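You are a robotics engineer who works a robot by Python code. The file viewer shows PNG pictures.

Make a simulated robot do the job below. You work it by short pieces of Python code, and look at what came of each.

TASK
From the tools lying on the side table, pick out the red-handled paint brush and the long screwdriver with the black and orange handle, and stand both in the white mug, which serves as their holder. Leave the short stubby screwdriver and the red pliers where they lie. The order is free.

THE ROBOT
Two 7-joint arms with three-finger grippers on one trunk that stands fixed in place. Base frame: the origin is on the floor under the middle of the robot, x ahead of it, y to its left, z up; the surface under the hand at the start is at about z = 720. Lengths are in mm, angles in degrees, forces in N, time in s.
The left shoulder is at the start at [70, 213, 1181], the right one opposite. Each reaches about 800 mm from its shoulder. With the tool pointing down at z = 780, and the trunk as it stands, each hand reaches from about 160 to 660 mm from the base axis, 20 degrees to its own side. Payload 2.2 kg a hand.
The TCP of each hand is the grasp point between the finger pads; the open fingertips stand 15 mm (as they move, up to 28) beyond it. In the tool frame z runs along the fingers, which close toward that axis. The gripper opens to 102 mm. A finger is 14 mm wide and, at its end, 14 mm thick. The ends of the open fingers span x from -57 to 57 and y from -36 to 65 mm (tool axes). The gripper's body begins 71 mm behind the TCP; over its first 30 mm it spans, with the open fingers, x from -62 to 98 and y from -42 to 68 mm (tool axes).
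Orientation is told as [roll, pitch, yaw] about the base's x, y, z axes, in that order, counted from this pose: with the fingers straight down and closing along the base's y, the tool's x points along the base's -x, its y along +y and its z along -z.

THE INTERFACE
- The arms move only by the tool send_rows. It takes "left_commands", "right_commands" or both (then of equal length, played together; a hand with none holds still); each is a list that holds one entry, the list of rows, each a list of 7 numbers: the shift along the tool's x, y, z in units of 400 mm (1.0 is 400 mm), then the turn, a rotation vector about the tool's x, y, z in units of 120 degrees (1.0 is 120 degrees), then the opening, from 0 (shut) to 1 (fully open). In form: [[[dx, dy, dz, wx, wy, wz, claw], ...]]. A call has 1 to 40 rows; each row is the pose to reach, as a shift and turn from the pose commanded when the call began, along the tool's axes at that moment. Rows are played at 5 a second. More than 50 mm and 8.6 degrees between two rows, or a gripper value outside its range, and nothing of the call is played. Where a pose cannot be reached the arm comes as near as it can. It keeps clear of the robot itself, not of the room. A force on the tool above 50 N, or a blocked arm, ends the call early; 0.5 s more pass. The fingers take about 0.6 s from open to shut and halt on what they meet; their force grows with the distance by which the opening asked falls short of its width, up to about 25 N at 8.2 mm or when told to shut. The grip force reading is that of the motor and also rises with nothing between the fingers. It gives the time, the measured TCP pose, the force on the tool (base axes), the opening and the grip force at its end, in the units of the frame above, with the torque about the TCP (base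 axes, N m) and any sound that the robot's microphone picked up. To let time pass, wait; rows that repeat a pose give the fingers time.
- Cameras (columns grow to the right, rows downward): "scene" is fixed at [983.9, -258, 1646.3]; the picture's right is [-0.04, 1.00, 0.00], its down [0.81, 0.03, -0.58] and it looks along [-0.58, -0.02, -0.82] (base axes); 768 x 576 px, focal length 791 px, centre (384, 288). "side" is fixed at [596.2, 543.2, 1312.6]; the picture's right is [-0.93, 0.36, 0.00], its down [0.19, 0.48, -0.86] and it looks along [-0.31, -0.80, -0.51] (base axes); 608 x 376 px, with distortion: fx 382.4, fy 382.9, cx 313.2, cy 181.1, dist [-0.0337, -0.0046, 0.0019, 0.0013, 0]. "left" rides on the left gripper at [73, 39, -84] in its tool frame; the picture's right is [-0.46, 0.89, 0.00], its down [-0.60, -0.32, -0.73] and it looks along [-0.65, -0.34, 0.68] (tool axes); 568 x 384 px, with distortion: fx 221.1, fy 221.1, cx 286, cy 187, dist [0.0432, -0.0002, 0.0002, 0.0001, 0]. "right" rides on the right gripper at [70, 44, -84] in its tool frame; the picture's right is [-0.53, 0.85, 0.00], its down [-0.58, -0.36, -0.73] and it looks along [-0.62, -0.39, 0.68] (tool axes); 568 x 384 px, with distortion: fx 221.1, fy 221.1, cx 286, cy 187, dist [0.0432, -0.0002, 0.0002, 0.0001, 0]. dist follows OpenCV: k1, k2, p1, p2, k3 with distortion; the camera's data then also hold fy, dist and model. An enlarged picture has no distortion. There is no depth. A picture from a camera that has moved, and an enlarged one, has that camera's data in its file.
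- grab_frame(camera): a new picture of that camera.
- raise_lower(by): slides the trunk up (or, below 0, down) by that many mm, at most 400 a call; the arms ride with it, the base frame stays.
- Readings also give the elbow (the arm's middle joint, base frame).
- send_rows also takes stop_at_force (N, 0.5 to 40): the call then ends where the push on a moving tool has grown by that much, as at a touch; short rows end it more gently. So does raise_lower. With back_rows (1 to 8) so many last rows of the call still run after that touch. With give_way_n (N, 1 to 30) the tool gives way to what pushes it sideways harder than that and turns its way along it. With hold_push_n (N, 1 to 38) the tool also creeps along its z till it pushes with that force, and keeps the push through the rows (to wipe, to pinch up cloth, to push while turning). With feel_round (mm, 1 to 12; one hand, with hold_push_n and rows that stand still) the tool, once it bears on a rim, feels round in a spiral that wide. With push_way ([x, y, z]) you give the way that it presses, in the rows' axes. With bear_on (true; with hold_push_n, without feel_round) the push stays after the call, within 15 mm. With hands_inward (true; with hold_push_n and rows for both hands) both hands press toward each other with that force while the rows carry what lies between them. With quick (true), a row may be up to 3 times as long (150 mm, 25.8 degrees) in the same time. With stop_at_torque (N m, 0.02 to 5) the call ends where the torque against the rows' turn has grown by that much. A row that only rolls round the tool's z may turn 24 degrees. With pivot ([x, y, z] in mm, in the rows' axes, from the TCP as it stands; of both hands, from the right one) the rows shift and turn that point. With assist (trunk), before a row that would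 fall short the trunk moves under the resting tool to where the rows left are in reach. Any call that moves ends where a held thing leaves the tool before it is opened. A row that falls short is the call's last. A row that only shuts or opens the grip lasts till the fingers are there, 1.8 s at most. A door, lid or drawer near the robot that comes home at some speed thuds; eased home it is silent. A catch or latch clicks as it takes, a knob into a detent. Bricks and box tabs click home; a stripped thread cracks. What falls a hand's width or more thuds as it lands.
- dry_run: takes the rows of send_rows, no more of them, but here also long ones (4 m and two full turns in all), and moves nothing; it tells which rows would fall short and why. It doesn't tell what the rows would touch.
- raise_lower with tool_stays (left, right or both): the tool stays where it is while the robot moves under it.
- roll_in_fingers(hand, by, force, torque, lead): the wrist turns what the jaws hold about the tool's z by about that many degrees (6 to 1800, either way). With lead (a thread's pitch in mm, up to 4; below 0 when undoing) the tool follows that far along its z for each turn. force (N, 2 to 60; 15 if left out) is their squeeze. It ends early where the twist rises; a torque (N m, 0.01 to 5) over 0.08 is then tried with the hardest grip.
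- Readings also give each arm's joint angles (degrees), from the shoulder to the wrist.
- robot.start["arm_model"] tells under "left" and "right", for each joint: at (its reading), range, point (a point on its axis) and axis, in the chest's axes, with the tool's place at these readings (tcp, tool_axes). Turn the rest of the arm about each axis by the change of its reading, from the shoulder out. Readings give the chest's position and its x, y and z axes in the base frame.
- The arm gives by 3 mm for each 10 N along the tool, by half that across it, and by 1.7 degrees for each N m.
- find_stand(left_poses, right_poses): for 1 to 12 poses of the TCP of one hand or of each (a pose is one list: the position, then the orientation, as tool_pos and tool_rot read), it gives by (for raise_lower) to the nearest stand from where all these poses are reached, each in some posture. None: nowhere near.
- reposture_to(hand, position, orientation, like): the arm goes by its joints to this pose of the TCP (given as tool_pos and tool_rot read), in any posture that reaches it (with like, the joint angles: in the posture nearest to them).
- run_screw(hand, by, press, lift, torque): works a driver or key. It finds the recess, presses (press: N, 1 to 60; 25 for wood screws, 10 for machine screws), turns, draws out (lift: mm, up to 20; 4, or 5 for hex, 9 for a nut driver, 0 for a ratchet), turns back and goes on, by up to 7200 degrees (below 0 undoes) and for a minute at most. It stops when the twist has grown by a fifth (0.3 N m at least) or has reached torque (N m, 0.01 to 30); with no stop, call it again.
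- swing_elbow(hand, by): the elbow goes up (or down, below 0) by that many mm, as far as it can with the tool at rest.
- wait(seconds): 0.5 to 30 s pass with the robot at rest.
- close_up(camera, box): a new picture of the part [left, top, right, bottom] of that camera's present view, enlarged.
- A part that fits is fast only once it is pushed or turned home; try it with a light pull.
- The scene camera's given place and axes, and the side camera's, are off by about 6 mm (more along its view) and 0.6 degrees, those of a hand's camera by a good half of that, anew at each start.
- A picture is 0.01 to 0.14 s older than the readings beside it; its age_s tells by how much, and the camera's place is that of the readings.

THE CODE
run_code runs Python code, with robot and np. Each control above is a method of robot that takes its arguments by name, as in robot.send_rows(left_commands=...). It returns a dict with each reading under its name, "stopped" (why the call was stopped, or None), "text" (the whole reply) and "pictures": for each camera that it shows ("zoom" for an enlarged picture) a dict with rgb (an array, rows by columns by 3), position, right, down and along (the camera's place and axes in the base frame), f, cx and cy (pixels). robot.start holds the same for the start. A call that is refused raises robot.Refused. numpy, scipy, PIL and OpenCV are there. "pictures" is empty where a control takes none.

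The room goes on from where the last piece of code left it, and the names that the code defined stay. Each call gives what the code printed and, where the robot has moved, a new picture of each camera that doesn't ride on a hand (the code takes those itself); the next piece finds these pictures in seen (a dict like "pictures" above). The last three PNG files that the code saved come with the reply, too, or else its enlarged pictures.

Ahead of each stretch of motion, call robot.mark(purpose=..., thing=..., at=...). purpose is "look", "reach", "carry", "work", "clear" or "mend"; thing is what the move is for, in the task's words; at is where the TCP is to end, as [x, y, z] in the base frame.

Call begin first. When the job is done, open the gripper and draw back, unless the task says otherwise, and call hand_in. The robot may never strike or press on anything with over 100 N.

Request:
begin()

```text
The code runs in /workdir/runs/start0.
time_s: 0.0
left_tool_pos: [438.5, -40.2, 1216.6]
left_tool_rot: [0.1, 0.0, 0.1]
left_wrist_force: [0.1, 0.9, -0.2]
left_ft_torque: [0.0, -0.02, -0.04]
left_grip_width: 99.8
left_grip_force: 0.0
left_joint angles: [118.2, 2.7, -80.7, 68.7, -66.4, 108.9, -107.6]
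left_elbow: [334.2, 201.6, 1327.9]
right_tool_pos: [269.7, -393.6, 1032.1]
right_tool_rot: [0.0, 0.0, 0.1]
right_wrist_force: [-0.2, -0.4, 1.6]
right_ft_torque: [0.01, 0.04, -0.01]
right_grip_width: 99.7
right_grip_force: 0.1
right_joint angles: [23.8, 129.6, -32.3, 134.9, 115.6, -64.1, 19.6]
right_elbow: [19.0, -455.4, 1354.9]
trunk travel left (down, up): [-719.0, 221.0]
chest position: [0.7, 0.6, 1182.0]
chest axes: [[1.0, 0.0004, 0.0], [-0.0004, 1.0, 0.0], [0.0, 0.0, 1.0]]
at 0 s; pictures: scene, side
```

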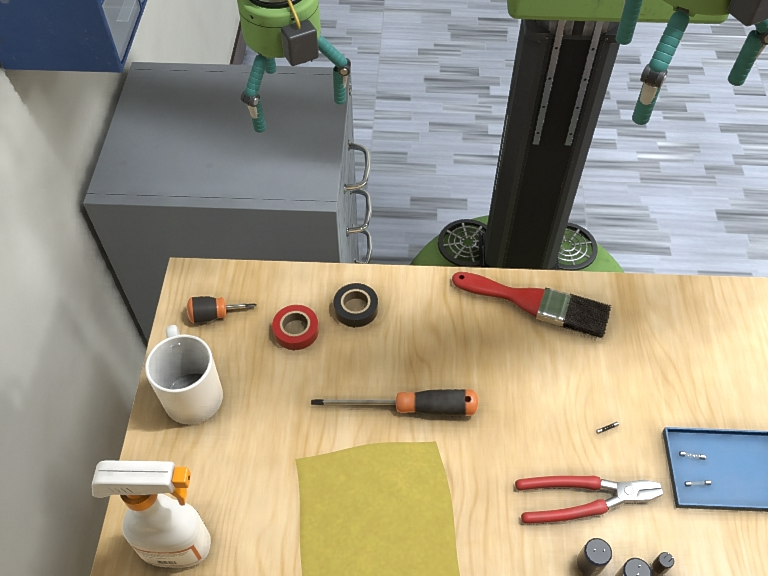

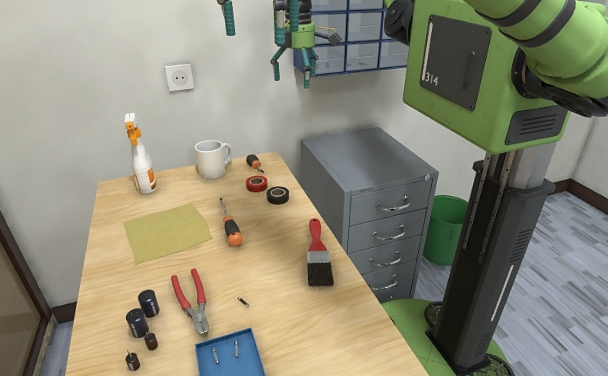

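```python
import numpy as np, cv2
from PIL import Image
print(robot.start.keys())
print(robot.start['arm_model'])
for k,v in robot.start['pictures'].items():
    print(k,{a:b for a,b in v.items() if a!='rgb'})
def save(p,name): Image.fromarray(p['rgb']).save(name)
z1=robot.close_up(camera='scene',box=[120,280,280,440]); print(z1['text']); save(z1['pictures']['zoom'],'a.png')
z2=robot.close_up(camera='scene',box=[300,340,500,460]); save(z2['pictures']['zoom'],'b.png')
z3=robot.close_up(camera='scene',box=[440,240,630,370]); save(z3['pictures']['zoom'],'c.png')
for z in (z1,z2,z3):
    v=z['pictures']['zoom']; print(v['rgb'].shape,{a:b for a,b in v.items() if a!='rgb'})
```

```text
dict_keys(['stopped', 'text', 'time_s', 'left_tool_pos', 'left_tool_rot', 'left_wrist_force', 'left_ft_torque', 'left_grip_width', 'left_grip_force', 'left_joint angles', 'left_elbow', 'right_tool_pos', 'right_tool_rot', 'right_wrist_force', 'right_ft_torque', 'right_grip_width', 'right_grip_force', 'right_joint angles', 'right_elbow', 'trunk travel left (down, up)', 'chest position', 'chest axes', 'pictures', 'arm_model'])
{'left': {'at': [118.16, 2.74, -80.67, 68.74, -66.37, 108.93, -107.55], 'range': [[-66.0, 170.0], [-23.0, 147.0], [-147.0, 147.0], [2.0, 144.0], [-164.0, 164.0], [-115.0, 115.0], [-172.0, 172.0]], 'point': [[70.0, 146.2, 0.0], [70.0, 213.3, 0.0], [149.7, 217.6, 42.7], [334.6, 199.4, 146.9], [384.1, 130.6, 186.8], [438.4, -40.0, 248.3], [438.4, -40.0, 193.3]], 'axis': [[0.0, -1.0, 0.0], [-0.472, 0.0, 0.8816], [-0.8806, -0.0478, -0.4714], [0.4726, -0.1619, -0.8663], [-0.2868, 0.9012, -0.3248], [0.9529, 0.3034, 0.0003], [-0.0005, 0.0004, 1.0]], 'slides': [False, False, False, False, False, False, False], 'tcp': [438.5, -40.1, 34.8], 'tool_axes': [[-1.0, -0.0019, -0.0005], [-0.0019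, 1.0, -0.0004], [0.0005, -0.0004, -1.0]]}, 'right': {'at': [23.78, 129.64, -32.3, 134.89, 115.57, -64.06, 19.6], 'range': [[-66.0, 170.0], [-23.0, 147.0], [-147.0, 147.0], [2.0, 144.0], [-164.0, 164.0], [-115.0, 115.0], [-172.0, 172.0]], 'point': [[70.0, -146.2, 0.0], [70.0, -213.3, 0.0], [46.7, -283.0, 52.8], [19.4, -455.3, 175.0], [108.7, -451.0, 147.3], [269.1, -393.9, 64.5], [269.1, -393.9, 9.5]], 'axis': [[0.0, -1.0, 0.0], [-0.9151, 0.0, -0.4032], [-0.2572, -0.7701, 0.5838], [0.2265, 0.5393, 0.8111], [0.8471, 0.3019, -0.4373], [0.3358, -0.9419, 0.0003], [0.0002, -0.0002, -1.0]], 'slides': [False, False, False, False, False, False, False], 'tcp': [269.1, -393.9, -149.0], 'tool_axes': [[-1.0, -0.0003, -0.0002], [-0.0003, 1.0, -0.0002], [0.0002, -0.0002, -1.0]]}}
scene {'position': array([ 983.9, -258. , 1646.3]), 'right': array([-0.035 ,  0.9994,  0.    ]), 'down': array([ 0.8147,  0.0285, -0.5792]), 'along': array([-0.5789, -0.0203, -0.8152]), 'f': 791.3, 'cx': 384.0, 'cy': 288.0, 'age_s': 0.096}
right {'position': array([ 200.1, -348.6, 1116.6]), 'right': array([0.5336, 0.8457, 0.0012]), 'down': array([ 0.5759, -0.3643,  0.7319]), 'along': array([ 0.6194, -0.3898, -0.6814]), 'f': 221.1, 'cx': 286.0, 'cy': 187.0, 'fy': 221.1, 'dist': array([ 0.0432, -0.0002,  0.0002,  0.0001,  0.    ]), 'model': 'radial', 'age_s': 0.033}
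left {'position': array([ 365.4,   -1.5, 1300. ]), 'right': array([ 4.631e-01,  8.863e-01, -2.000e-04]), 'down': array([ 0.6043, -0.3156,  0.7316]), 'along': array([ 0.6483, -0.3389, -0.6817]), 'f': 221.1, 'cx': 286.0, 'cy': 187.0, 'fy': 221.1, 'dist': array([ 0.0432, -0.0002,  0.0002,  0.0001,  0.    ]), 'model': 'radial', 'age_s': 0.032}
side {'position': array([ 596.2,  543.2, 1312.6]), 'right': array([-0.932 ,  0.3626,  0.    ]), 'down': array([ 0.1856,  0.477 , -0.8591]), 'along': array([-0.3115, -0.8007, -0.5118]), 'f': 382.4, 'cx': 313.2, 'cy': 181.1, 'fy': 382.9, 'dist': array([-0.0337, -0.0046,  0.0019,  0.0013,  0.    ]), 'model': 'radial', 'age_s': 0.092}
3.60 times; it has an f, cx and cy of its own
(576, 768, 3) {'position': array([ 983.9, -258. , 1646.3]), 'right': array([-0.035 ,  0.9994,  0.    ]), 'down': array([ 0.8147,  0.0285, -0.5792]), 'along': array([-0.5789, -0.0203, -0.8152]), 'f': 2848.6, 'cx': 1046.4, 'cy': 28.8, 'age_s': 0.096}
(576, 768, 3) {'position': array([ 983.9, -258. , 1646.3]), 'right': array([-0.035 ,  0.9994,  0.    ]), 'down': array([ 0.8147,  0.0285, -0.5792]), 'along': array([-0.5789, -0.0203, -0.8152]), 'f': 3038.5, 'cx': 322.6, 'cy': -142.1, 'age_s': 0.096}
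(576, 768, 3) {'position': array([ 983.9, -258. , 1646.3]), 'right': array([-0.035 ,  0.9994,  0.    ]), 'down': array([ 0.8147,  0.0285, -0.5792]), 'along': array([-0.5789, -0.0203, -0.8152]), 'f': 3198.4, 'cx': -226.4, 'cy': 219.3, 'age_s': 0.096}
at 0 s; pictures: a.png, b.png, c.png
```

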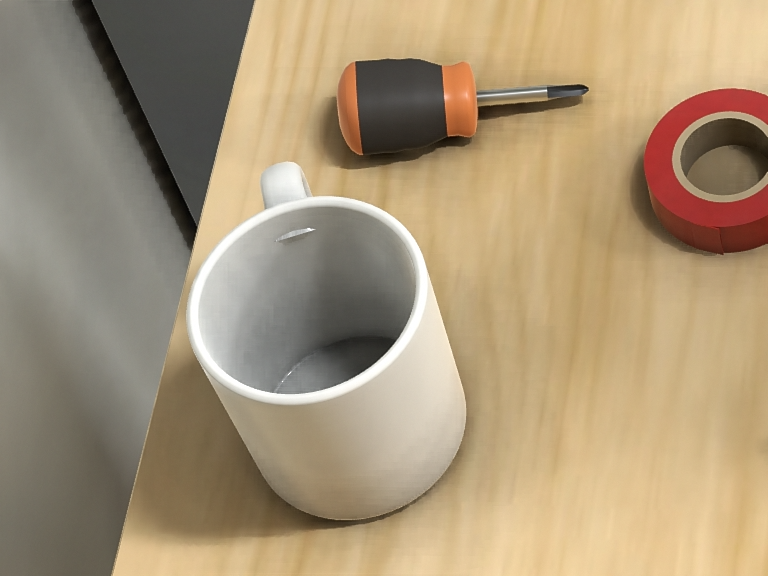

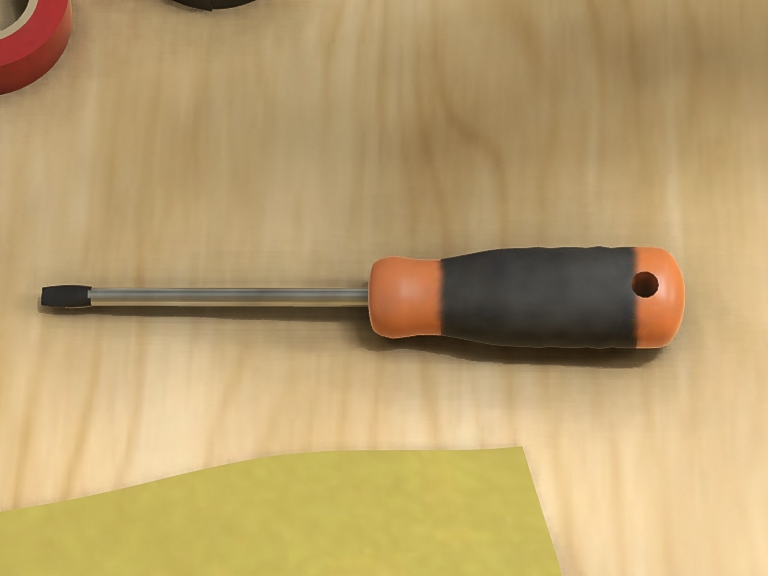

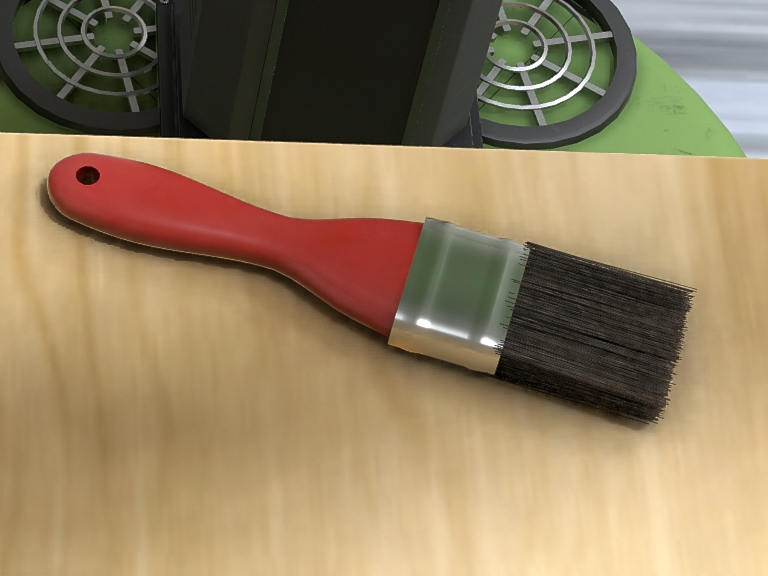

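```python
s1=robot.close_up(camera='side',box=[180,125,280,200]); save(s1['pictures']['zoom'],'a.png')
s2=robot.close_up(camera='side',box=[190,180,350,300]); save(s2['pictures']['zoom'],'b.png')
r0=robot.grab_frame(camera='right')['pictures']['right']; l0=robot.grab_frame(camera='left')['pictures']['left']
Image.fromarray(np.vstack([r0['rgb'],l0['rgb']])).resize((852,1152)).save('c.png')
```

```text
at 0 s; pictures: a.png, b.png, c.png
```

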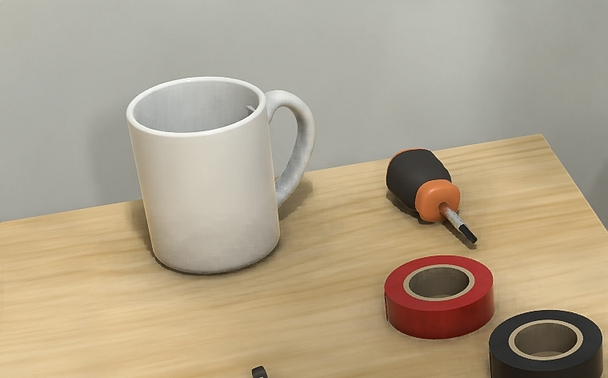

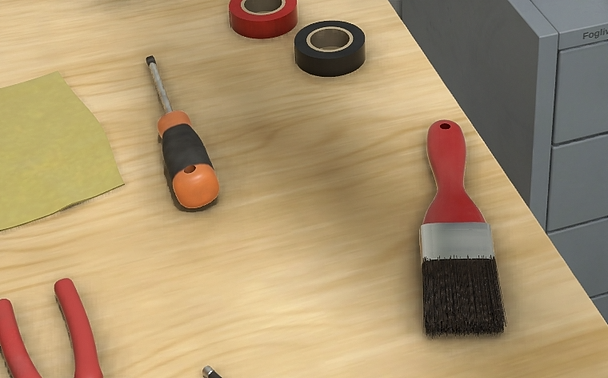

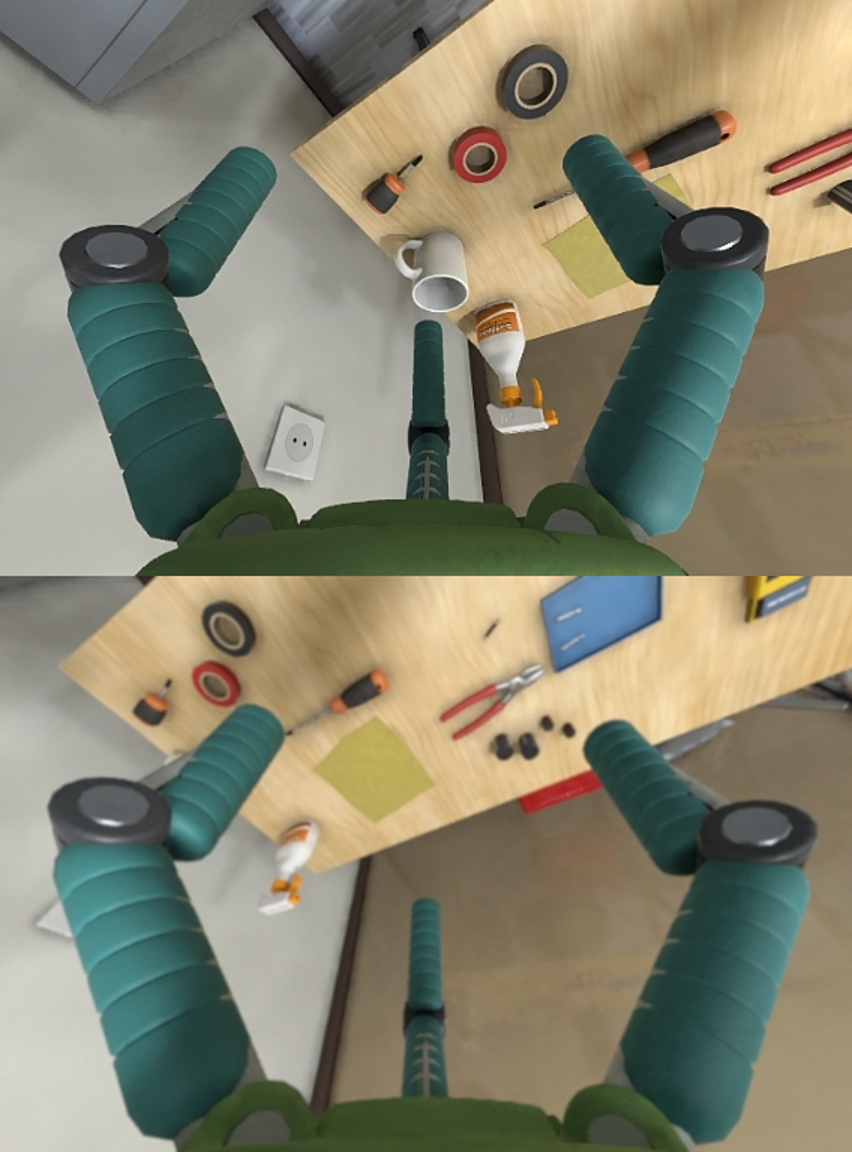

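```python
from scipy.spatial.transform import Rotation as Rot
from scipy.optimize import least_squares
np.set_printoptions(precision=1,suppress=True)
def ray(p,u,v):
    fx=p['f']; fy=p.get('fy',fx)
    if 'dist' in p and p['dist'] is not None:
        K=np.array([[fx,0,p['cx']],[0,fy,p['cy']],[0,0,1]])
        x,y=cv2.undistortPoints(np.array([[[u,v]]],float),K,np.array(p['dist'],float))[0,0]
    else: x=(u-p['cx'])/fx; y=(v-p['cy'])/fy
    d=np.array(p['along'])+x*np.array(p['right'])+y*np.array(p['down'])
    return np.array(p['position'],float),d/np.linalg.norm(d)
def onz(p,u,v,z):
    o,d=ray(p,u,v); return o+d*(z-o[2])/d[2]
def tri(*obs):
    A=np.zeros((3,3));b=np.zeros(3);rs=[]
    for p,u,v in obs:
        o,d=ray(p,u,v);M=np.eye(3)-np.outer(d,d);A+=M;b+=M@o;rs.append((o,M))
    X=np.linalg.solve(A,b); return X,[round(float(np.linalg.norm(M@(X-o))),1) for o,M in rs]
def proj(p,X):
    X=np.atleast_2d(X)-np.array(p['position'])
    c=np.stack([X@p['right'],X@p['down'],X@p['along']],1)
    fx=p['f']; fy=p.get('fy',fx)
    K=np.array([[fx,0,p['cx']],[0,fy,p['cy']],[0,0,1]])
    d=np.array(p['dist'],float) if p.get('dist') is not None else np.zeros(5)
    return cv2.projectPoints(c.astype(float),np.zeros(3),np.zeros(3),K,d)[0][:,0]
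Z1,Z2,Z3,S1,S2=[z['pictures']['zoom'] for z in (z1,z2,z3,s1,s2)]
print('sd tip',tri((Z2,41,296),(S2,150,57)))
print('sd hole',tri((Z2,645,284),(S2,189,169)))
print('brush hole',tri((Z3,88,175),(S2,445,126)))
print('ferrule c',tri((Z3,427,218),(S2,489,223)),tri((Z3,389,340),(S2,420,225)))
print('stubby tip',tri((Z1,589,89),(S1,476,242)))
sc=robot.start['pictures']['scene']
print('table corner',tri((sc,170,257),(S1,541,134),(r0,290/1.5,153/1.5)))
# mug rim
rimS=[(188,318),(200,272),(240,222),(320,197),(380,208),(415,240),(428,285),(415,335),(370,380),(290,404),(230,392),(198,358)]
rimD=[(126,113),(150,88),(200,77),(245,82),(266,101),(245,125),(190,137),(145,131)]
def res(x):
    out=[]
    for p,pts in ((Z1,rimS),(S1,rimD)):
        for u,v in pts:
            q=onz(p,u,v,x[2]); out.append(np.hypot(*(q[:2]-x[:2]))-x[3])
    return out
r=least_squares(res,[450,-520,820,40]);print('rim',r.x,np.array(r.fun))
for n,(u,v,z) in dict(tip=(41,296,724),h0=(370,297,734),h1=(684,297,735),wa=(580,247,735),wb=(580,348,735),na=(435,259,734),nb=(435,335,734)).items(): print(n,onz(Z2,u,v,z))
for n,(u,v,z) in dict(end=(48,182,727),w1=(125,157,727),w2=(105,234,727),n1=(295,218,727),n2=(280,270,727),f1=(427,218,727),f2=(389,344,727),f3=(527,243,727),f4=(496,374,727),b1=(695,288,727),b2=(660,424,727)).items(): print(n,onz(Z3,u,v,z))
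for u,v in [(466,410),(440,480),(350,519),(280,495)]: print('mug base',onz(Z1,u,v,722))
zr=robot.close_up(camera='right',box=[230,80,390,230])['pictures']['zoom']; save(zr,'a.png')
zg=robot.close_up(camera='scene',box=[210,0,390,140])['pictures']['zoom']; save(zg,'b.png')
zg2=robot.close_up(camera='side',box=[240,0,380,100])['pictures']['zoom']; save(zg2,'c.png')
```

```text
sd tip (array([ 516.5, -369. ,  733.1]), [1.7, 1.7])
sd hole (array([ 518.2, -169.3,  757.9]), [1.4, 1.4])
brush hole (array([ 315.8, -171.2,  740.8]), [1.8, 1.8])
ferrule c (array([328.7, -53.5, 739.5]), [2.3, 2.3]) (array([376.4, -70.4, 737.3]), [4.2, 4.2])
stubby tip (array([ 370. , -456.7,  736. ]), [1.8, 1.8])
table corner (array([ 280.4, -599.2,  723.5]), [2.8, 6.9, 7.0])
rim [ 517.1 -519.4  825.8   40.1] [-0.8 -2.1 -1.5 -2.6 -1.7 -1.3 -0.5  0.7  1.   1.2  1.8  0.3 -2.4  1.
  2.2  1.9  2.3  3.2  0.2 -2.8]
tip [ 513.7 -369.7  724. ]
h0 [ 515.3 -258.6  734. ]
h1 [ 512.2 -153.9  735. ]
wa [ 494.6 -188.3  735. ]
wb [ 532.1 -188.8  735. ]
na [ 500.3 -237.1  734. ]
nb [ 528.6 -236.7  734. ]
end [ 311.4 -184.   727. ]
w1 [ 299.4 -156.3  727. ]
w2 [ 333.3 -164.3  727. ]
n1 [324.1 -97.1 727. ]
n2 [ 346.6 -103.7  727. ]
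f1 [322.4 -50.6 727. ]
f2 [376.1 -68.1 727. ]
f3 [332.  -16.4 727. ]
f4 [387.1 -32.5 727. ]
b1 [349.1  39.9 727. ]
b2 [405.2  20.8 727. ]
mug base [ 504.8 -485.9  722. ]
mug base [ 533.  -490.9  722. ]
mug base [ 549.3 -520.4  722. ]
mug base [ 540.9 -547.   722. ]
at 0 s; pictures: a.png, b.png, c.png
```

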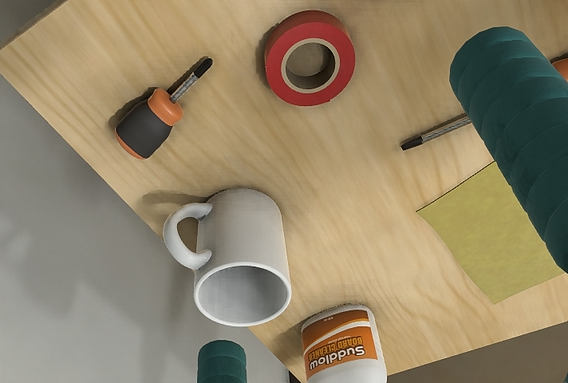

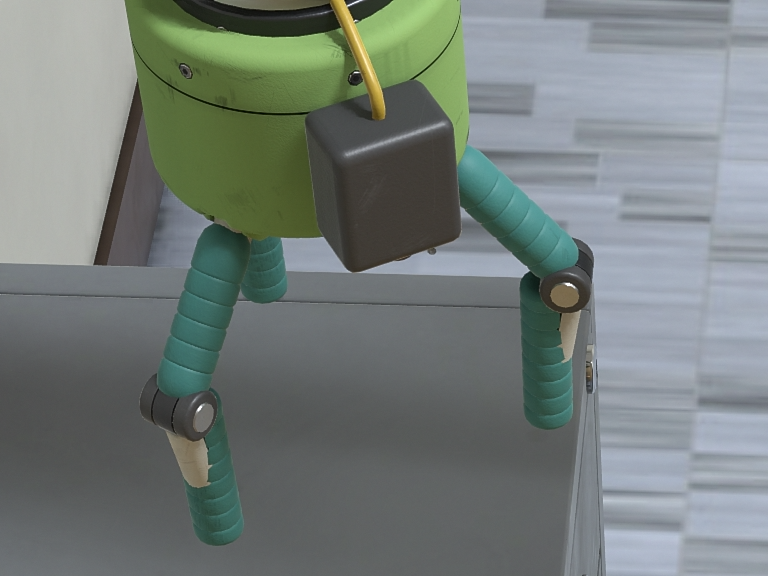

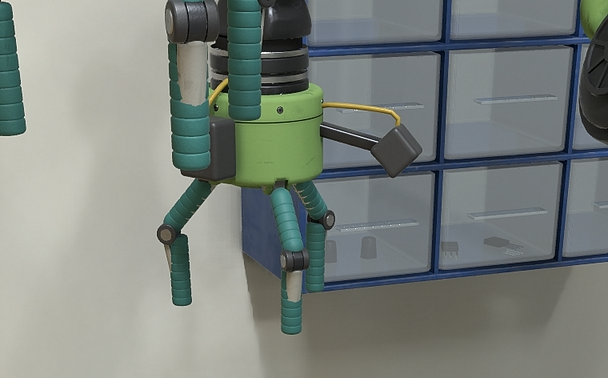

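```python
zr2=robot.close_up(camera='right',box=[400,40,568,160])['pictures']['zoom']; save(zr2,'a.png')
zr3=robot.close_up(camera='right',box=[180,20,400,170])['pictures']['zoom']; save(zr3,'b.png')
Z4=robot.close_up(camera='scene',box=[150,230,400,400])['pictures']['zoom']; save(Z4,'c.png')
```

```text
at 0 s; pictures: a.png, b.png, c.png
```

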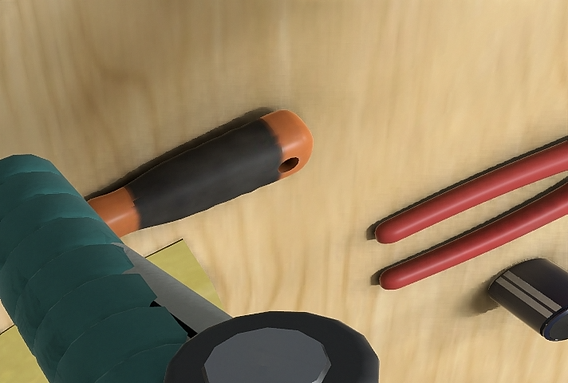

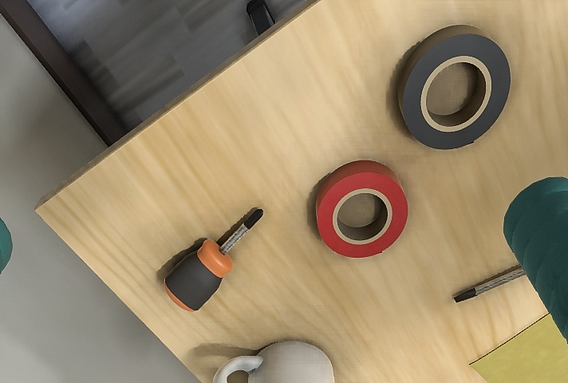

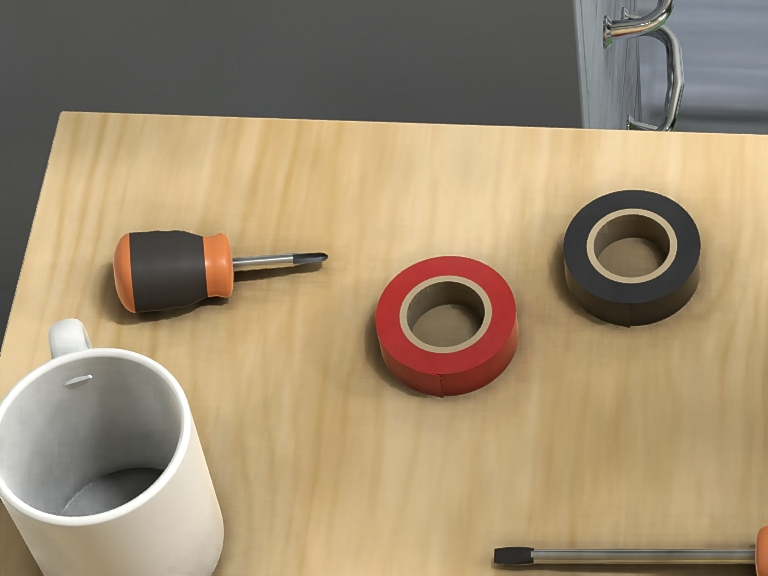

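```python
Z5=robot.close_up(camera='scene',box=[280,376,680,576])['pictures']['zoom']; save(Z5,'a.png')
S3=robot.close_up(camera='side',box=[90,100,310,280])['pictures']['zoom']; save(S3,'b.png')
zl=robot.close_up(camera='left',box=[180,10,400,175])['pictures']['zoom']; save(zl,'c.png')
```

```text
at 0 s; pictures: a.png, b.png, c.png
```

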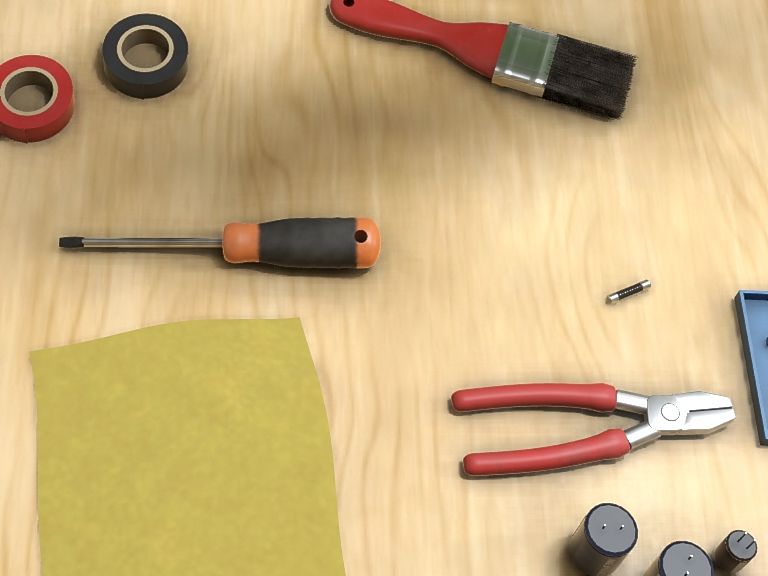

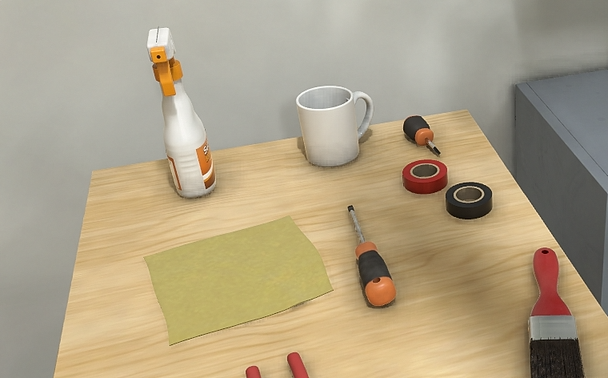

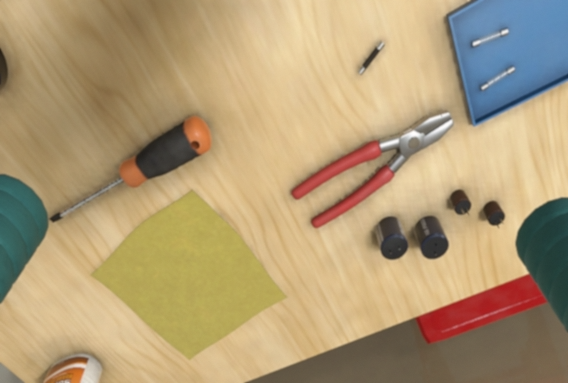

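```python
obs={
'corner':[('scene',Z4,61,112),('side',S1,541,134),('right',zr3,35,210)],
'stub':[('scene',Z1,589,89),('side',S1,476,242),('right',zr3,262,210)],
'sdtip':[('scene',Z2,41,296),('side',S2,150,57),('right',zr,401,147),('left',zl,51,219)],
'sdhole':[('scene',Z2,645,284),('side',S2,189,169),('right',zr2,289,164),('left',zl,195,143)],
'red':[('scene',Z4,446,314),('side',S1,439,281),('right',zr3,362,216)],
'black':[('scene',Z4,632,246),('side',S2,329,39),('right',zr3,456,94)],
'cl1':[('scene',Z5,30,351),('side',S3,289,216),('right',zr,416,211),('left',zl,92,273)],
'cl2':[('scene',Z5,300,318),('side',S2,124,183),('right',zr2,183,239),('left',zl,192,190)],
'cl3':[('side',S3,169,344),('left',zl,287,296)],
'cl4':[('side',S3,143,257),('left',zl,190,358)],
'bhole':[('scene',Z3,88,175),('side',S2,445,126)],
'fuse':[('scene',Z5,629,291),('left',zl,371,57),('side',robot.start['pictures']['side'],243,302)],
}
cams=['scene','side','right','left']
def corr(p,c):
    q=dict(p); R=Rot.from_rotvec(np.radians(c[3:])).as_matrix()
    q['position']=np.array(p['position'])+c[:3]
    for k in('right','down','along'): q[k]=R@np.array(p[k])
    return q
names=list(obs)
X0=np.array([tri(*[o[1:] for o in obs[n]])[0] for n in names])
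def res(x):
    C=x[:24].reshape(4,6);X=x[24:].reshape(-1,3);out=[]
    for i,n in enumerate(names):
        for c,p,u,v in obs[n]:
            out+=list((proj(corr(p,C[cams.index(c)]),X[i])[0]-[u,v])/1.3)
    for i in range(4):
        s=1 if i<2 else .55
        out+=list(C[i,:3]/(4*s))+list(C[i,3:]/(.35*s))
    return np.array(out)
r=least_squares(res,np.r_[np.zeros(24),X0.ravel()])
C=r.x[:24].reshape(4,6);print(np.round(C,2).tolist(), r.cost)
for n,X in zip(names,r.x[24:].reshape(-1,3)):print(n,X)
CC=dict(zip(cams,C))
rimR=[(194,291),(205,271),(240,262),(275,272),(291,296),(280,317),(243,327),(208,316)]
def res2(x):
    out=[]
    for p,pts in ((corr(Z1,CC['scene']),rimS),(corr(S1,CC['side']),rimD),(corr(zr,CC['right']),rimR)):
        for u,v in pts:
            q=onz(p,u,v,x[2]); out.append(np.hypot(*(q[:2]-x[:2]))-x[3])
    return out
r=least_squares(res2,[450,-520,820,40]);print('rim',r.x,np.array(r.fun))
print('bottle top',tri((corr(sc,CC['scene']),186,478),(corr(S3,CC['side']),158,56)))
print('bottle top back',tri((corr(sc,CC['scene']),96,474),(corr(S3,CC['side']),158,29)))
```

```text
[[-1.66, -0.36, 1.01, 0.11, 0.16, 0.07], [-2.6, 2.66, -2.01, 0.33, 0.24, -0.11], [0.2, 0.31, -0.32, -0.01, 0.01, 0.03], [1.09, -1.01, 0.62, -0.1, -0.09, -0.08]] 5.694376818162821
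corner [ 276.1 -599.4  718.9]
stub [ 360.  -458.2  726.1]
sdtip [ 508.  -369.2  722.9]
sdhole [ 510.  -167.1  749.9]
red [ 396.7 -399.4  738.1]
black [ 357.  -318.5  737.8]
cl1 [ 586.  -381.1  719. ]
cl2 [ 555.9 -206.2  719.8]
cl3 [ 731.1 -176.1  720.4]
cl4 [ 762.4 -350.5  719.9]
bhole [ 306.  -169.4  733.3]
fuse [529.   13.4 720.8]
rim [ 507.6 -522.7  814.    40.4] [-0.8 -1.2  0.2 -0.5  0.1 -0.2 -0.2  0.2 -0.2 -0.2  0.7 -0.2 -0.4  1.
  0.7 -0.3  0.2  2.   0.8 -0.7 -0.3  2.2 -0.2 -2.7 -1.1  1.9  0.8 -1.6]
bottle top (array([ 699.9, -454.7,  933.4]), [0.2, 0.2])
bottle top back (array([ 700.8, -538.9,  937.8]), [0.3, 0.3])
at 0 s; pictures: none, as the robot has not moved
```

```python
Z2c,Z3c,Z1c=[corr(p,CC['scene']) for p in (Z2,Z3,Z1)]
for n,(u,v,z) in dict(tip=(41,296,723),h0=(370,297,731),h1=(684,297,738),wa=(630,247,737),wb=(630,348,737),wc=(520,248,735),wd=(520,347,735),na=(435,259,733),nb=(435,335,733),ka=(390,257,732),kb=(390,338,732)).items(): print(n,onz(Z2c,u,v,z))
for n,(u,v,z) in dict(end=(48,182,727),w1=(125,157,727),w2=(105,234,727),n1=(295,218,727),n2=(280,270,727),f1=(427,218,730),f2=(389,344,724),f3=(527,243,730),f4=(496,374,724),b1=(695,288,730),b2=(660,424,724)).items(): print(n,onz(Z3c,u,v,z))
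# orthographic top views
def ortho(p,x0,x1,y0,y1,z,s=4):
    xs=np.arange(x0,x1,1/s);ys=np.arange(y0,y1,1/s)
    G=np.stack(np.meshgrid(xs,ys,indexing='ij'),-1).reshape(-1,2)
    uv=proj(p,np.c_[G,np.full(len(G),z)]).reshape(len(xs),len(ys),2).astype(np.float32)
    im=cv2.remap(p['rgb'],uv[...,0],uv[...,1],cv2.INTER_LINEAR).copy()
    for x in range(int(np.ceil(x0/20)*20),x1,20):
        cv2.line(im,(0,int((x-x0)*s)),(im.shape[1],int((x-x0)*s)),(0,90,255),1);cv2.putText(im,str(x),(2,int((x-x0)*s)-2),0,.4,(0,0,255))
    for y in range(int(np.ceil(y0/20)*20),y1,20):
        cv2.line(im,(int((y-y0)*s),0),(int((y-y0)*s),im.shape[0]),(0,90,255),1);cv2.putText(im,str(y),(int((y-y0)*s)+2,10),0,.4,(0,0,255))
    return im
Image.fromarray(ortho(Z3c,270,420,-200,50,728)).save('a.png')
S4=robot.close_up(camera='side',box=[280,210,360,295])['pictures']['zoom']; save(S4,'b.png')
sd=corr(robot.start['pictures']['side'],CC['side'])
print('socket',tri((sd,179,77),(r0,297/1.5,441/1.5)))
scc=corr(sc,CC['scene'])
print('blue cabinet front low corner',tri((scc,121,72),(corr(zg2,CC['side']),305,294)))
print('grey cabinet',tri((scc,339,210),(sd,347,192)))
```

```text
tip [ 508.  -369.2  723. ]
h0 [ 508.4 -257.8  731. ]
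h1 [ 508.1 -153.1  738. ]
wa [ 489.4 -170.6  737. ]
wb [ 527.  -171.4  737. ]
wc [ 490.1 -207.6  735. ]
wd [ 527.  -207.6  735. ]
na [ 494.3 -236.2  733. ]
nb [ 522.7 -235.8  733. ]
ka [ 493.6 -251.4  732. ]
kb [ 523.8 -250.7  732. ]
end [ 304.9 -183.1  727. ]
w1 [ 292.7 -155.4  727. ]
w2 [ 326.9 -163.3  727. ]
n1 [317.4 -96.  727. ]
n2 [ 340.  -102.5  727. ]
f1 [317.8 -49.9 730. ]
f2 [367.6 -66.1 724. ]
f3 [327.3 -15.7 730. ]
f4 [378.6 -30.3 724. ]
b1 [344.3  40.7 730. ]
b2 [396.8  23.4 724. ]
socket (array([ 548.1, -803.5,  949.2]), [2.1, 2.1])
blue cabinet front low corner (array([ 138.3, -642.1,  949.1]), [1.0, 1.0])
grey cabinet (array([ 119.9, -362.1,  658.7]), [0.6, 0.6])
at 0 s; pictures: a.png, b.png
```

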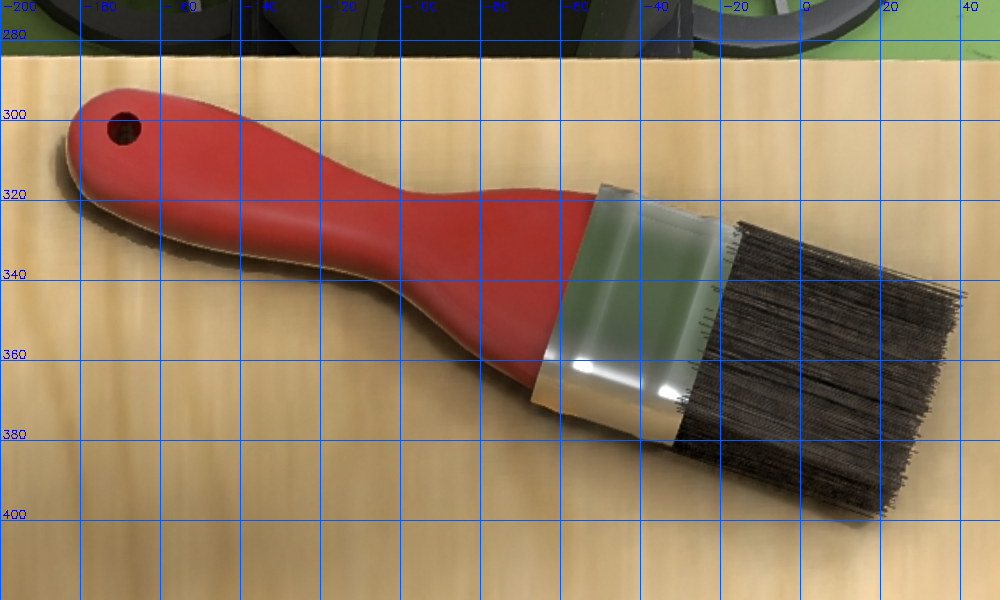

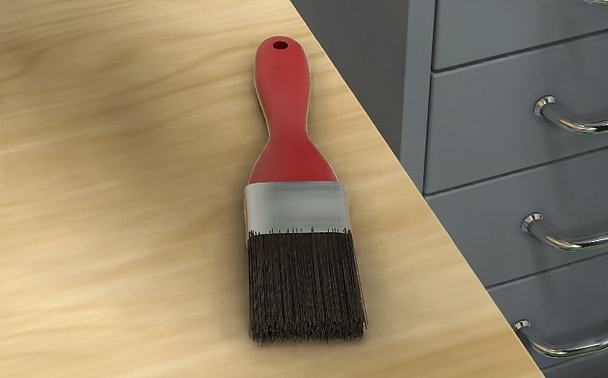

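```python
R0=np.diag([-1.,1,-1])
def rpy2R(r): return Rot.from_euler('xyz',r,degrees=True).as_matrix()@R0
def R2rpy(R): return Rot.from_matrix(R@R0).as_euler('xyz',degrees=True)
def T(R,p):
    M=np.eye(4);M[:3,:3]=R;M[:3,3]=p;return M
def az(a): return np.array([np.cos(np.radians(a)),np.sin(np.radians(a)),0])
# brush frame: x along the axis from handle end, z = up face
def objframe(p,a,elev=0):
    x=az(a)*np.cos(np.radians(elev))+np.array([0,0,1.])*np.sin(np.radians(elev)); y=az(a+90)
    return T(np.c_[x,y,np.cross(x,y)],p)
B0=objframe([301.6,-182.7,727.5],71.9)
def ap(M,P): return np.atleast_2d(P)@M[:3,:3].T+M[:3,3]
ns=np.arange(-40,40,.25)
prof=[]
for s in range(2,130,5):
    uv=proj(Z3c,ap(B0,np.c_[np.full(len(ns),s),ns,0*ns])).astype(np.float32)
    c=cv2.remap(Z3['rgb'],uv[None,:,0],uv[None,:,1],cv2.INTER_LINEAR)[0].astype(float)
    m=(c[:,0]>1.9*c[:,1])&(c[:,0]>70)
    if m.any(): prof.append((s,ns[m].min(),ns[m].max()))
print(np.array([(s,(a+b)/2,(b-a)/2) for s,a,b in prof]).T)
# finger geometry
zgc=corr(zg,CC['scene']);zg2c=corr(zg2,CC['side'])
H0=T(rpy2R(robot.start['right_tool_rot']),robot.start['right_tool_pos']);Hi=np.linalg.inv(H0)
for n,a,b in [('tip90',(548,420),(291,331)),('kn90',(568,275),(294,260)),('tip210',(219,536),(182,302)),('kn210',(178,408),(168,234)),('base90',(468,163),(281,190))]:
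    X,e=tri((zgc,*a),(zg2c,*b)); print(n,ap(Hi,X),e)
```

```text
[[  2.    7.   12.   17.   22.   27.   32.   37.   42.   47.   52.   57.
   62.   67.   72.   77.   82.   87.   92.   97.  102.  107.  112.  117.
  122.  127. ]
 [  0.4   0.   -0.4  -0.6  -0.8  -0.2  -0.2  -0.2  -0.1  -0.2  -0.2  -0.4
   -0.4  -0.2  -0.4  -0.2  -0.2  -0.4  -0.1  -0.1  -0.2  -0.2  -0.2  -0.2
   -0.1  -0.5]
 [  5.9  11.5  14.1  15.1  15.8  16.   16.5  16.5  16.1  15.5  14.8  14.1
   13.4  12.5  11.9  11.5  11.2  11.6  12.6  14.4  16.5  18.8  20.8  22.
   23.4  24.8]]
tip90 [[ 3.5 58.7 13.5]] [0.7, 0.7]
kn90 [[  3.6  66.3 -36.6]] [0.3, 0.3]
tip210 [[-46.9 -29.2  13.1]] [1.3, 1.3]
kn210 [[-52.6 -33.1 -35.4]] [0.3, 0.3]
base90 [[  3.1  41.5 -74.6]] [1.2, 1.2]
at 0 s; pictures: none, as the robot has not moved
```

```python
PS=np.array([0]+[p[0] for p in prof]+[130.9,131,167,167.1,224]);PW=np.array([0]+[(p[2]-p[1])/2-1 for p in prof]+[25,26,26,25.5,26.5])
hw=lambda s:np.interp(s,PS,PW)
ss=np.arange(0,224,.25);OUT=np.c_[ss,hw(ss)]
def dout(p): return np.min(np.hypot(OUT[:,0]-p[0],OUT[:,1]-abs(p[1])))
def ext(R): return 15+80*(np.sqrt(1-((R-14.2)/80)**2)-np.cos(np.radians(33.2)))
def brush_grasp(side,sC=138):
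    def f(x):
        P=[x[:2]+x[2]*az(x[3]+k*120)[:2] for k in range(3)]
        return [dout(p)-7 for p in P]+[P[0][0]-sC]
    x=least_squares(f,[128,-side*5,39,side*77]).x
    return x,[x[:2]+x[2]*az(x[3]+k*120)[:2] for k in range(3)]
for sd_ in (1,-1): print(brush_grasp(sd_))
MUG=np.array([507.6,-522.7]);ZR=814.;ZF=726.
def seg(a,b,r,n=12): return np.c_[np.linspace(a,b,n),np.full(n,r)]
def hand_spheres(R):
    e=ext(R);S=[]
    for a in (90,210,330):
        u=az(a);k=np.array([0,0,1.])
        S+= [seg(u*R+k*(e-6),u*R+k*(e-48),7.3),seg(u*(R+7)+k*(e-51),u*(R+7)+k*(e-51),11,1),seg(u*(R+7)+k*(e-51),u*21+k*-103,7.5)]
    for a in range(0,360,20):
        for z in (-81,-100,-120,-140): S.append([[*(az(a)[:2]*40),z,10]])
    S.append([[74,47,-90,26]]);S.append([[*(az(150)[:2]*62),-95,30]])
    return np.vstack(S)
def mugdist(P):
    rr=np.hypot(*(P[:,:2]-MUG).T);return np.hypot(rr-38.2,np.maximum(P[:,2]-(ZR-2.2),0))-2.2
def brush_spheres():
    S=[]
    for s in np.arange(7,218,3.):
        w=max(dout((s,0))-7,0) if s<100 else hw(s)-7
        for n in np.linspace(-w,w,7): S.append([s,n,0,7])
    return np.array(S)
BS=brush_spheres()
def clear_mug(M,S): return np.min(mugdist(ap(M,S[:,:3]))-S[:,3])
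def brush_hand(B,side,near=-45):
    x,P=brush_grasp(side)
    a0=np.degrees(np.arctan2(B[1,0],B[0,0]))
    yaw=a0+x[3]-90; yaw=(yaw-near+60)%120-60+near
    p=ap(B,[x[0],x[1],0])[0];p[2]=719.7+1.5+ext(x[2])
    return T(rpy2R([0,0,yaw]),p),x[2]
for side in (1,-1):
    G,Rg=brush_hand(B0,side);print(side,G[:3,3],R2rpy(G[:3,:3]),Rg)
    rel=np.linalg.inv(B0)@G
    for th in (15,20,25,30):
        best=None
        for h in range(0,30,2):
            for d in range(-34,0,2):
                for l in range(-8,9,2):
                    B=objframe(np.r_[MUG,ZF+h]+d*az(0)+l*az(90),0,90-th)
                    cb=clear_mug(B,BS)
                    if cb<2.5: continue
                    ch=min(clear_mug(B@rel,HS) for HS in (hand_spheres(Rg),hand_spheres(Rg+7)))
                    if ch>4 and (best is None or ch>best[-1]): best=(h,d,l,cb,ch)
            if best:break
        print(th,best)
```

```text
(array([129.9,  -6.3,  40.1,  78.4]), [array([138.,  33.]), array([ 91.8, -19. ]), array([159.9, -33. ])])
(array([129.9,   6.3,  40.1, -78.4]), [array([138., -33.]), array([159.9,  33. ]), array([91.8, 19. ])])
1 [348.  -61.2 744.9] [  0.    0.  -59.7] 40.1483382613861
15 (10, -24, 8, np.float64(4.42253519490637), np.float64(5.202235816649342))
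20 (10, -28, 2, np.float64(3.3161526449030134), np.float64(5.599317932140348))
25 (10, -16, 8, np.float64(5.0941278486772745), np.float64(4.224668935664003))
30 (10, -24, 8, np.float64(3.864153698475807), np.float64(4.435457537051723))
-1 [335.9 -57.3 744.9] [  0.    0.  -96.5] 40.14833826138521
15 (10, -24, -8, np.float64(4.422535194906406), np.float64(5.202235816647068))
20 (10, -28, -2, np.float64(3.3161526449030134), np.float64(5.599317932137769))
25 (10, -16, -8, np.float64(5.094127848677296), np.float64(4.224668935661025))
30 (10, -24, -8, np.float64(3.864153698475807), np.float64(4.435457537053449))
at 0 s; pictures: none, as the robot has not moved
```

```python
CMD=H0.copy()
def rows_of(poses,claws,base=None):
    base=CMD if base is None else base
    Bi=np.linalg.inv(base);rows=[]
    for P,c in zip(poses,claws):
        D=Bi@P
        rows.append([*map(float,D[:3,3]/400),*map(float,np.degrees(Rot.from_matrix(D[:3,:3]).as_rotvec())/120),float(c)])
    return rows
def up(P,dz): Q=P.copy();Q[2,3]+=dz;return Q
def sh(P,v): Q=P.copy();Q[:3,3]+=v;return Q
def show(P): return np.r_[P[:3,3],R2rpy(P[:3,:3])]
G,Rg=brush_hand(B0,1);relB=np.linalg.inv(B0)@G
# screwdriver model
SS=np.array([(s,0,0,3.2) for s in np.arange(2,112,3)]+[(s,0,0,np.interp(s,[120,135,160,205],[14,13,17,17])) for s in np.arange(120,204,4)])
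D0=objframe([508.1,-369.2,722],90,4)
pg=ap(D0,[170,0,0])[0]
G2=T(rpy2R([0,0,-30]),[pg[0]-7.6,pg[1],749]);relD=np.linalg.inv(D0)@G2
def ss_dist(M1,S1,M2,S2):
    a=ap(M1,S1[:,:3]);b=ap(M2,S2[:,:3]);return (np.linalg.norm(a[:,None]-b[None],axis=2)-S1[:,3,None]-S2[None,:,3]).min()
for f1,f2 in ((-40,50),(-20,70),(60,-30),(70,-20),(80,-10)):
    B=objframe(np.r_[MUG,ZF+12]-22*az(f1)+5*az(f1+90),f1,65)
    Br=objframe(np.r_[MUG,ZF+1]-29*az(f1),f1,90-33)
    sgn=1 if f2>f1 else -1
    D=objframe(np.r_[MUG,ZF+3]-18*az(f2)+sgn*19*az(f2+90),f2,90-24)
    print(f1,f2,'brush',clear_mug(B,BS),clear_mug(B@relB,hand_spheres(47)),clear_mug(Br,BS),'sd',clear_mug(D,SS),ss_dist(D,SS,Br,BS),ss_dist(D@relD,hand_spheres(40),Br,BS),clear_mug(D@relD,hand_spheres(40)))
    print(show(B@relB),show(D@relD))
    ps=[up(G,80),G,up(G,100),up(B@relB,110),B@relB,sh(B@relB,-70*(B@relB)[:3,2]),up(G2,200),G2,up(G2,100),up(D@relD,120),D@relD,sh(D@relD,-70*(D@relD)[:3,2])]
    d=robot.dry_run(right_commands=[rows_of(ps,[1]*len(ps))]);print(d['text'])
print(d.keys())
```

```text
-40 50 brush 9.312814346724291 4.3838136760351745 -0.49646281227279676 sd 5.501494506785934 -6.705710664768389 28.569998498045663 31.177707014304122
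[ 519.8 -534.7  863.1   58.    37.  -150.6] [ 511.5 -476.7  891.4   58.5   26.2  -55.2]
every row is in reach
-20 70 brush 9.312814346724306 4.383813676035171 -0.496462812272882 sd 5.501494506785984 -6.7057106647684455 28.569998498045635 31.177707014304122
[ 523.2 -529.8  863.1   58.    37.  -130.6] [ 495.5 -478.1  891.4   58.5   26.2  -35.2]
right hand would fall short: row 11, 12 (row 11: the arm is stretched; short by 60.0 mm and 0.0 degrees; no clear posture reaches the last pose from here; it does with the tool turned by [-18.0, -6.0, -23.0] degrees about the base axes; with assist the robot looks for a place from which the rows are in reach)
60 -30 brush 9.312814346724235 4.383813676035171 -0.49646281227282163 sd 5.501494506785977 -6.705710664768443 24.343425014909407 32.507270260577
[ 517.3 -508.6  863.1   58.    37.   -50.6] [ 534.6 -551.5  891.4   58.5   26.2 -135.2]
right hand would fall short: row 4, 5, 6, 7, 10 (row 4: the arm is stretched; short by 10.0 mm and 1.0 degrees; another posture of the arm reaches the last pose; with assist the robot looks for a place from which the rows are in reach)
70 -20 brush 9.31281434672421 4.383813676035171 -0.4964628122728376 sd 5.501494506785973 -6.705710664768443 24.343425014909414 32.50727026057701
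[ 514.7 -507.1  863.1   58.    37.   -40.6] [ 539.2 -546.3  891.4   58.5   26.2 -125.2]
right hand would fall short: row 4, 5, 6, 7, 10, 11, 12 (row 4: the arm is stretched; short by 36.0 mm and 5.0 degrees; another posture of the arm reaches the last pose; with assist the robot looks for a place from which the rows are in reach)
80 -10 brush 9.312814346724341 4.3838136760351745 -0.4964628122728003 sd 5.50149450678597 -6.705710664768452 24.343425014909407 32.50727026057701
[ 511.9 -506.1  863.1   58.    37.   -30.6] [ 542.8 -540.5  891.4   58.5   26.2 -115.2]
right hand would fall short: row 4, 5, 6, 7, 11, 12 (row 4: the arm is stretched; short by 57.0 mm and 8.0 degrees; another posture of the arm reaches the last pose; with assist the robot looks for a place from which the rows are in reach)
dict_keys(['stopped', 'text', 'right hand would fall short', 'pictures'])
at 0 s; pictures: scene, side
```

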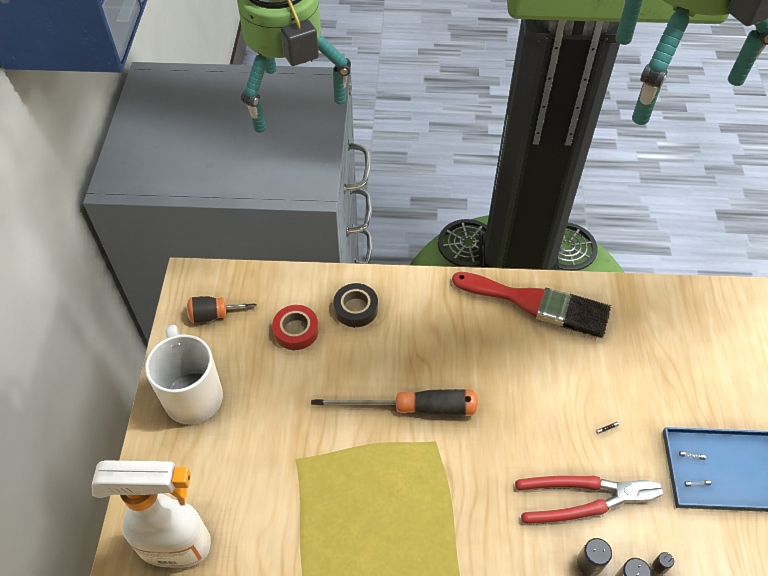

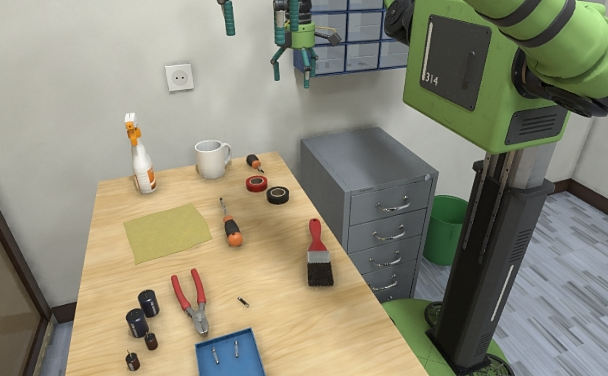

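```python
from scipy.spatial.transform import Slerp
from scipy.interpolate import BSpline
CLAW=1.0
def spline_poses(W,n=600):
    # clamped B-spline (de Boor with slerp) through control poses W
    k=min(2,len(W)-1);m=len(W)
    t=np.r_[[0]*k,np.linspace(0,1,m-k+1),[1]*k]
    def mix(A,B,a):
        rv=Rot.from_matrix(A[:3,:3].T@B[:3,:3]).as_rotvec()
        return T(A[:3,:3]@Rot.from_rotvec(a*rv).as_matrix(),A[:3,3]*(1-a)+B[:3,3]*a)
    out=[]
    for u in np.linspace(0,1,n):
        i=min(np.searchsorted(t,u,side='right')-1,m-1)
        d=[W[j+i-k] for j in range(k+1)]
        for r_ in range(1,k+1):
            for j in range(k,r_-1,-1):
                a=(u-t[j+i-k])/(t[j+1+i-r_]-t[j+i-k]);d[j]=mix(d[j-1],d[j],a)
        out.append(d[k])
    return out
def timed(P,v=42,w=7.5,ramp=3):
    c=[0]
    for A,B in zip(P,P[1:]):
        c.append(c[-1]+max(np.linalg.norm(B[:3,3]-A[:3,3])/v,np.degrees(Rot.from_matrix(A[:3,:3].T@B[:3,:3]).magnitude())/w)+1e-9)
    c=np.array(c);n=1
    while True:
        i=np.arange(n);sp=np.minimum(1,np.minimum(i+1,n-i)/(ramp+1))
        if sp.sum()>=c[-1]:break
        n+=1
    s=np.cumsum(sp)/sp.sum()*c[-1]
    return [P[int(np.argmin(abs(c-x)))] for x in s]
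def plan(W,**k): return timed(spline_poses([CMD]+W),**k)
def brief(r):
    print({k.replace('right_',''):r[k] for k in r if k.startswith('right_') or k in('stopped','time_s','chest position') or 'sound' in k})
def play(ps,claw=None,**kw):
    global CMD,CLAW,LAST
    if claw is None: cl=[CLAW]*len(ps)
    elif np.isscalar(claw): cl=[claw]*len(ps)
    else: cl=list(claw)
    r=robot.send_rows(right_commands=[rows_of(ps,cl)],**kw)
    CMD=ps[-1].copy() if not r['stopped'] else T(rpy2R(r['right_tool_rot']),r['right_tool_pos'])
    CLAW=cl[-1];LAST=r;brief(r);print('cmd',show(CMD));return r
def meas(r=None):
    r=r or LAST;return T(rpy2R(r['right_tool_rot']),r['right_tool_pos'])
ps=plan([up(G,170),up(G,60)])
d=robot.dry_run(right_commands=[rows_of(ps+[G],[.88]*(len(ps)+1))]);print(len(ps),d['text'])
if 'every row' in d['text']:
    robot.mark(purpose='reach',thing='red-handled paint brush',at=[float(x) for x in G[:3,3]])
    play(ps,.88)
    h1=robot.grab_frame(camera='right')['pictures']['right']
    def overlay(p,sets,name,sc_=2):
        im=cv2.resize(p['rgb'],None,fx=sc_,fy=sc_,interpolation=cv2.INTER_CUBIC)
        for P,col in sets:
            for u,v in proj(p,P):
                if abs(u)<5000 and abs(v)<5000: cv2.circle(im,(int(round(u*sc_)),int(round(v*sc_))),1,col,-1)
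        Image.fromarray(im).save(name)
    BO=np.vstack([np.c_[ss[::12],sg*hw(ss[::12]),0*ss[::12]] for sg in(1,-1)]+[[[14,0,6]]]+[np.c_[np.full(11,s),np.linspace(-19,19,11),np.full(11,7.5)] for s in(131,167)])
    overlay(h1,[(ap(B0,BO),(0,255,255))],'a.png')
```

```text
14 every row is in reach
{'stopped': None, 'time_s': 5.0, 'tool_pos': [347.9, -62.6, 804.7], 'tool_rot': [0.0, -0.3, -59.8], 'wrist_force': [-0.7, 0.4, 0.3], 'ft_torque': [-0.01, 0.03, -0.01], 'grip_width': 87.8, 'grip_force': 0.0, 'joint angles': [57.5, 29.5, -87.7, 116.3, 58.5, -90.2, 146.0], 'elbow': [305.6, -338.6, 1036.0], 'chest position': [0.7, 0.6, 1181.6]}
cmd [348.  -61.2 804.9   0.    0.  -59.7]
at 5 s; pictures: scene, side, a.png
```

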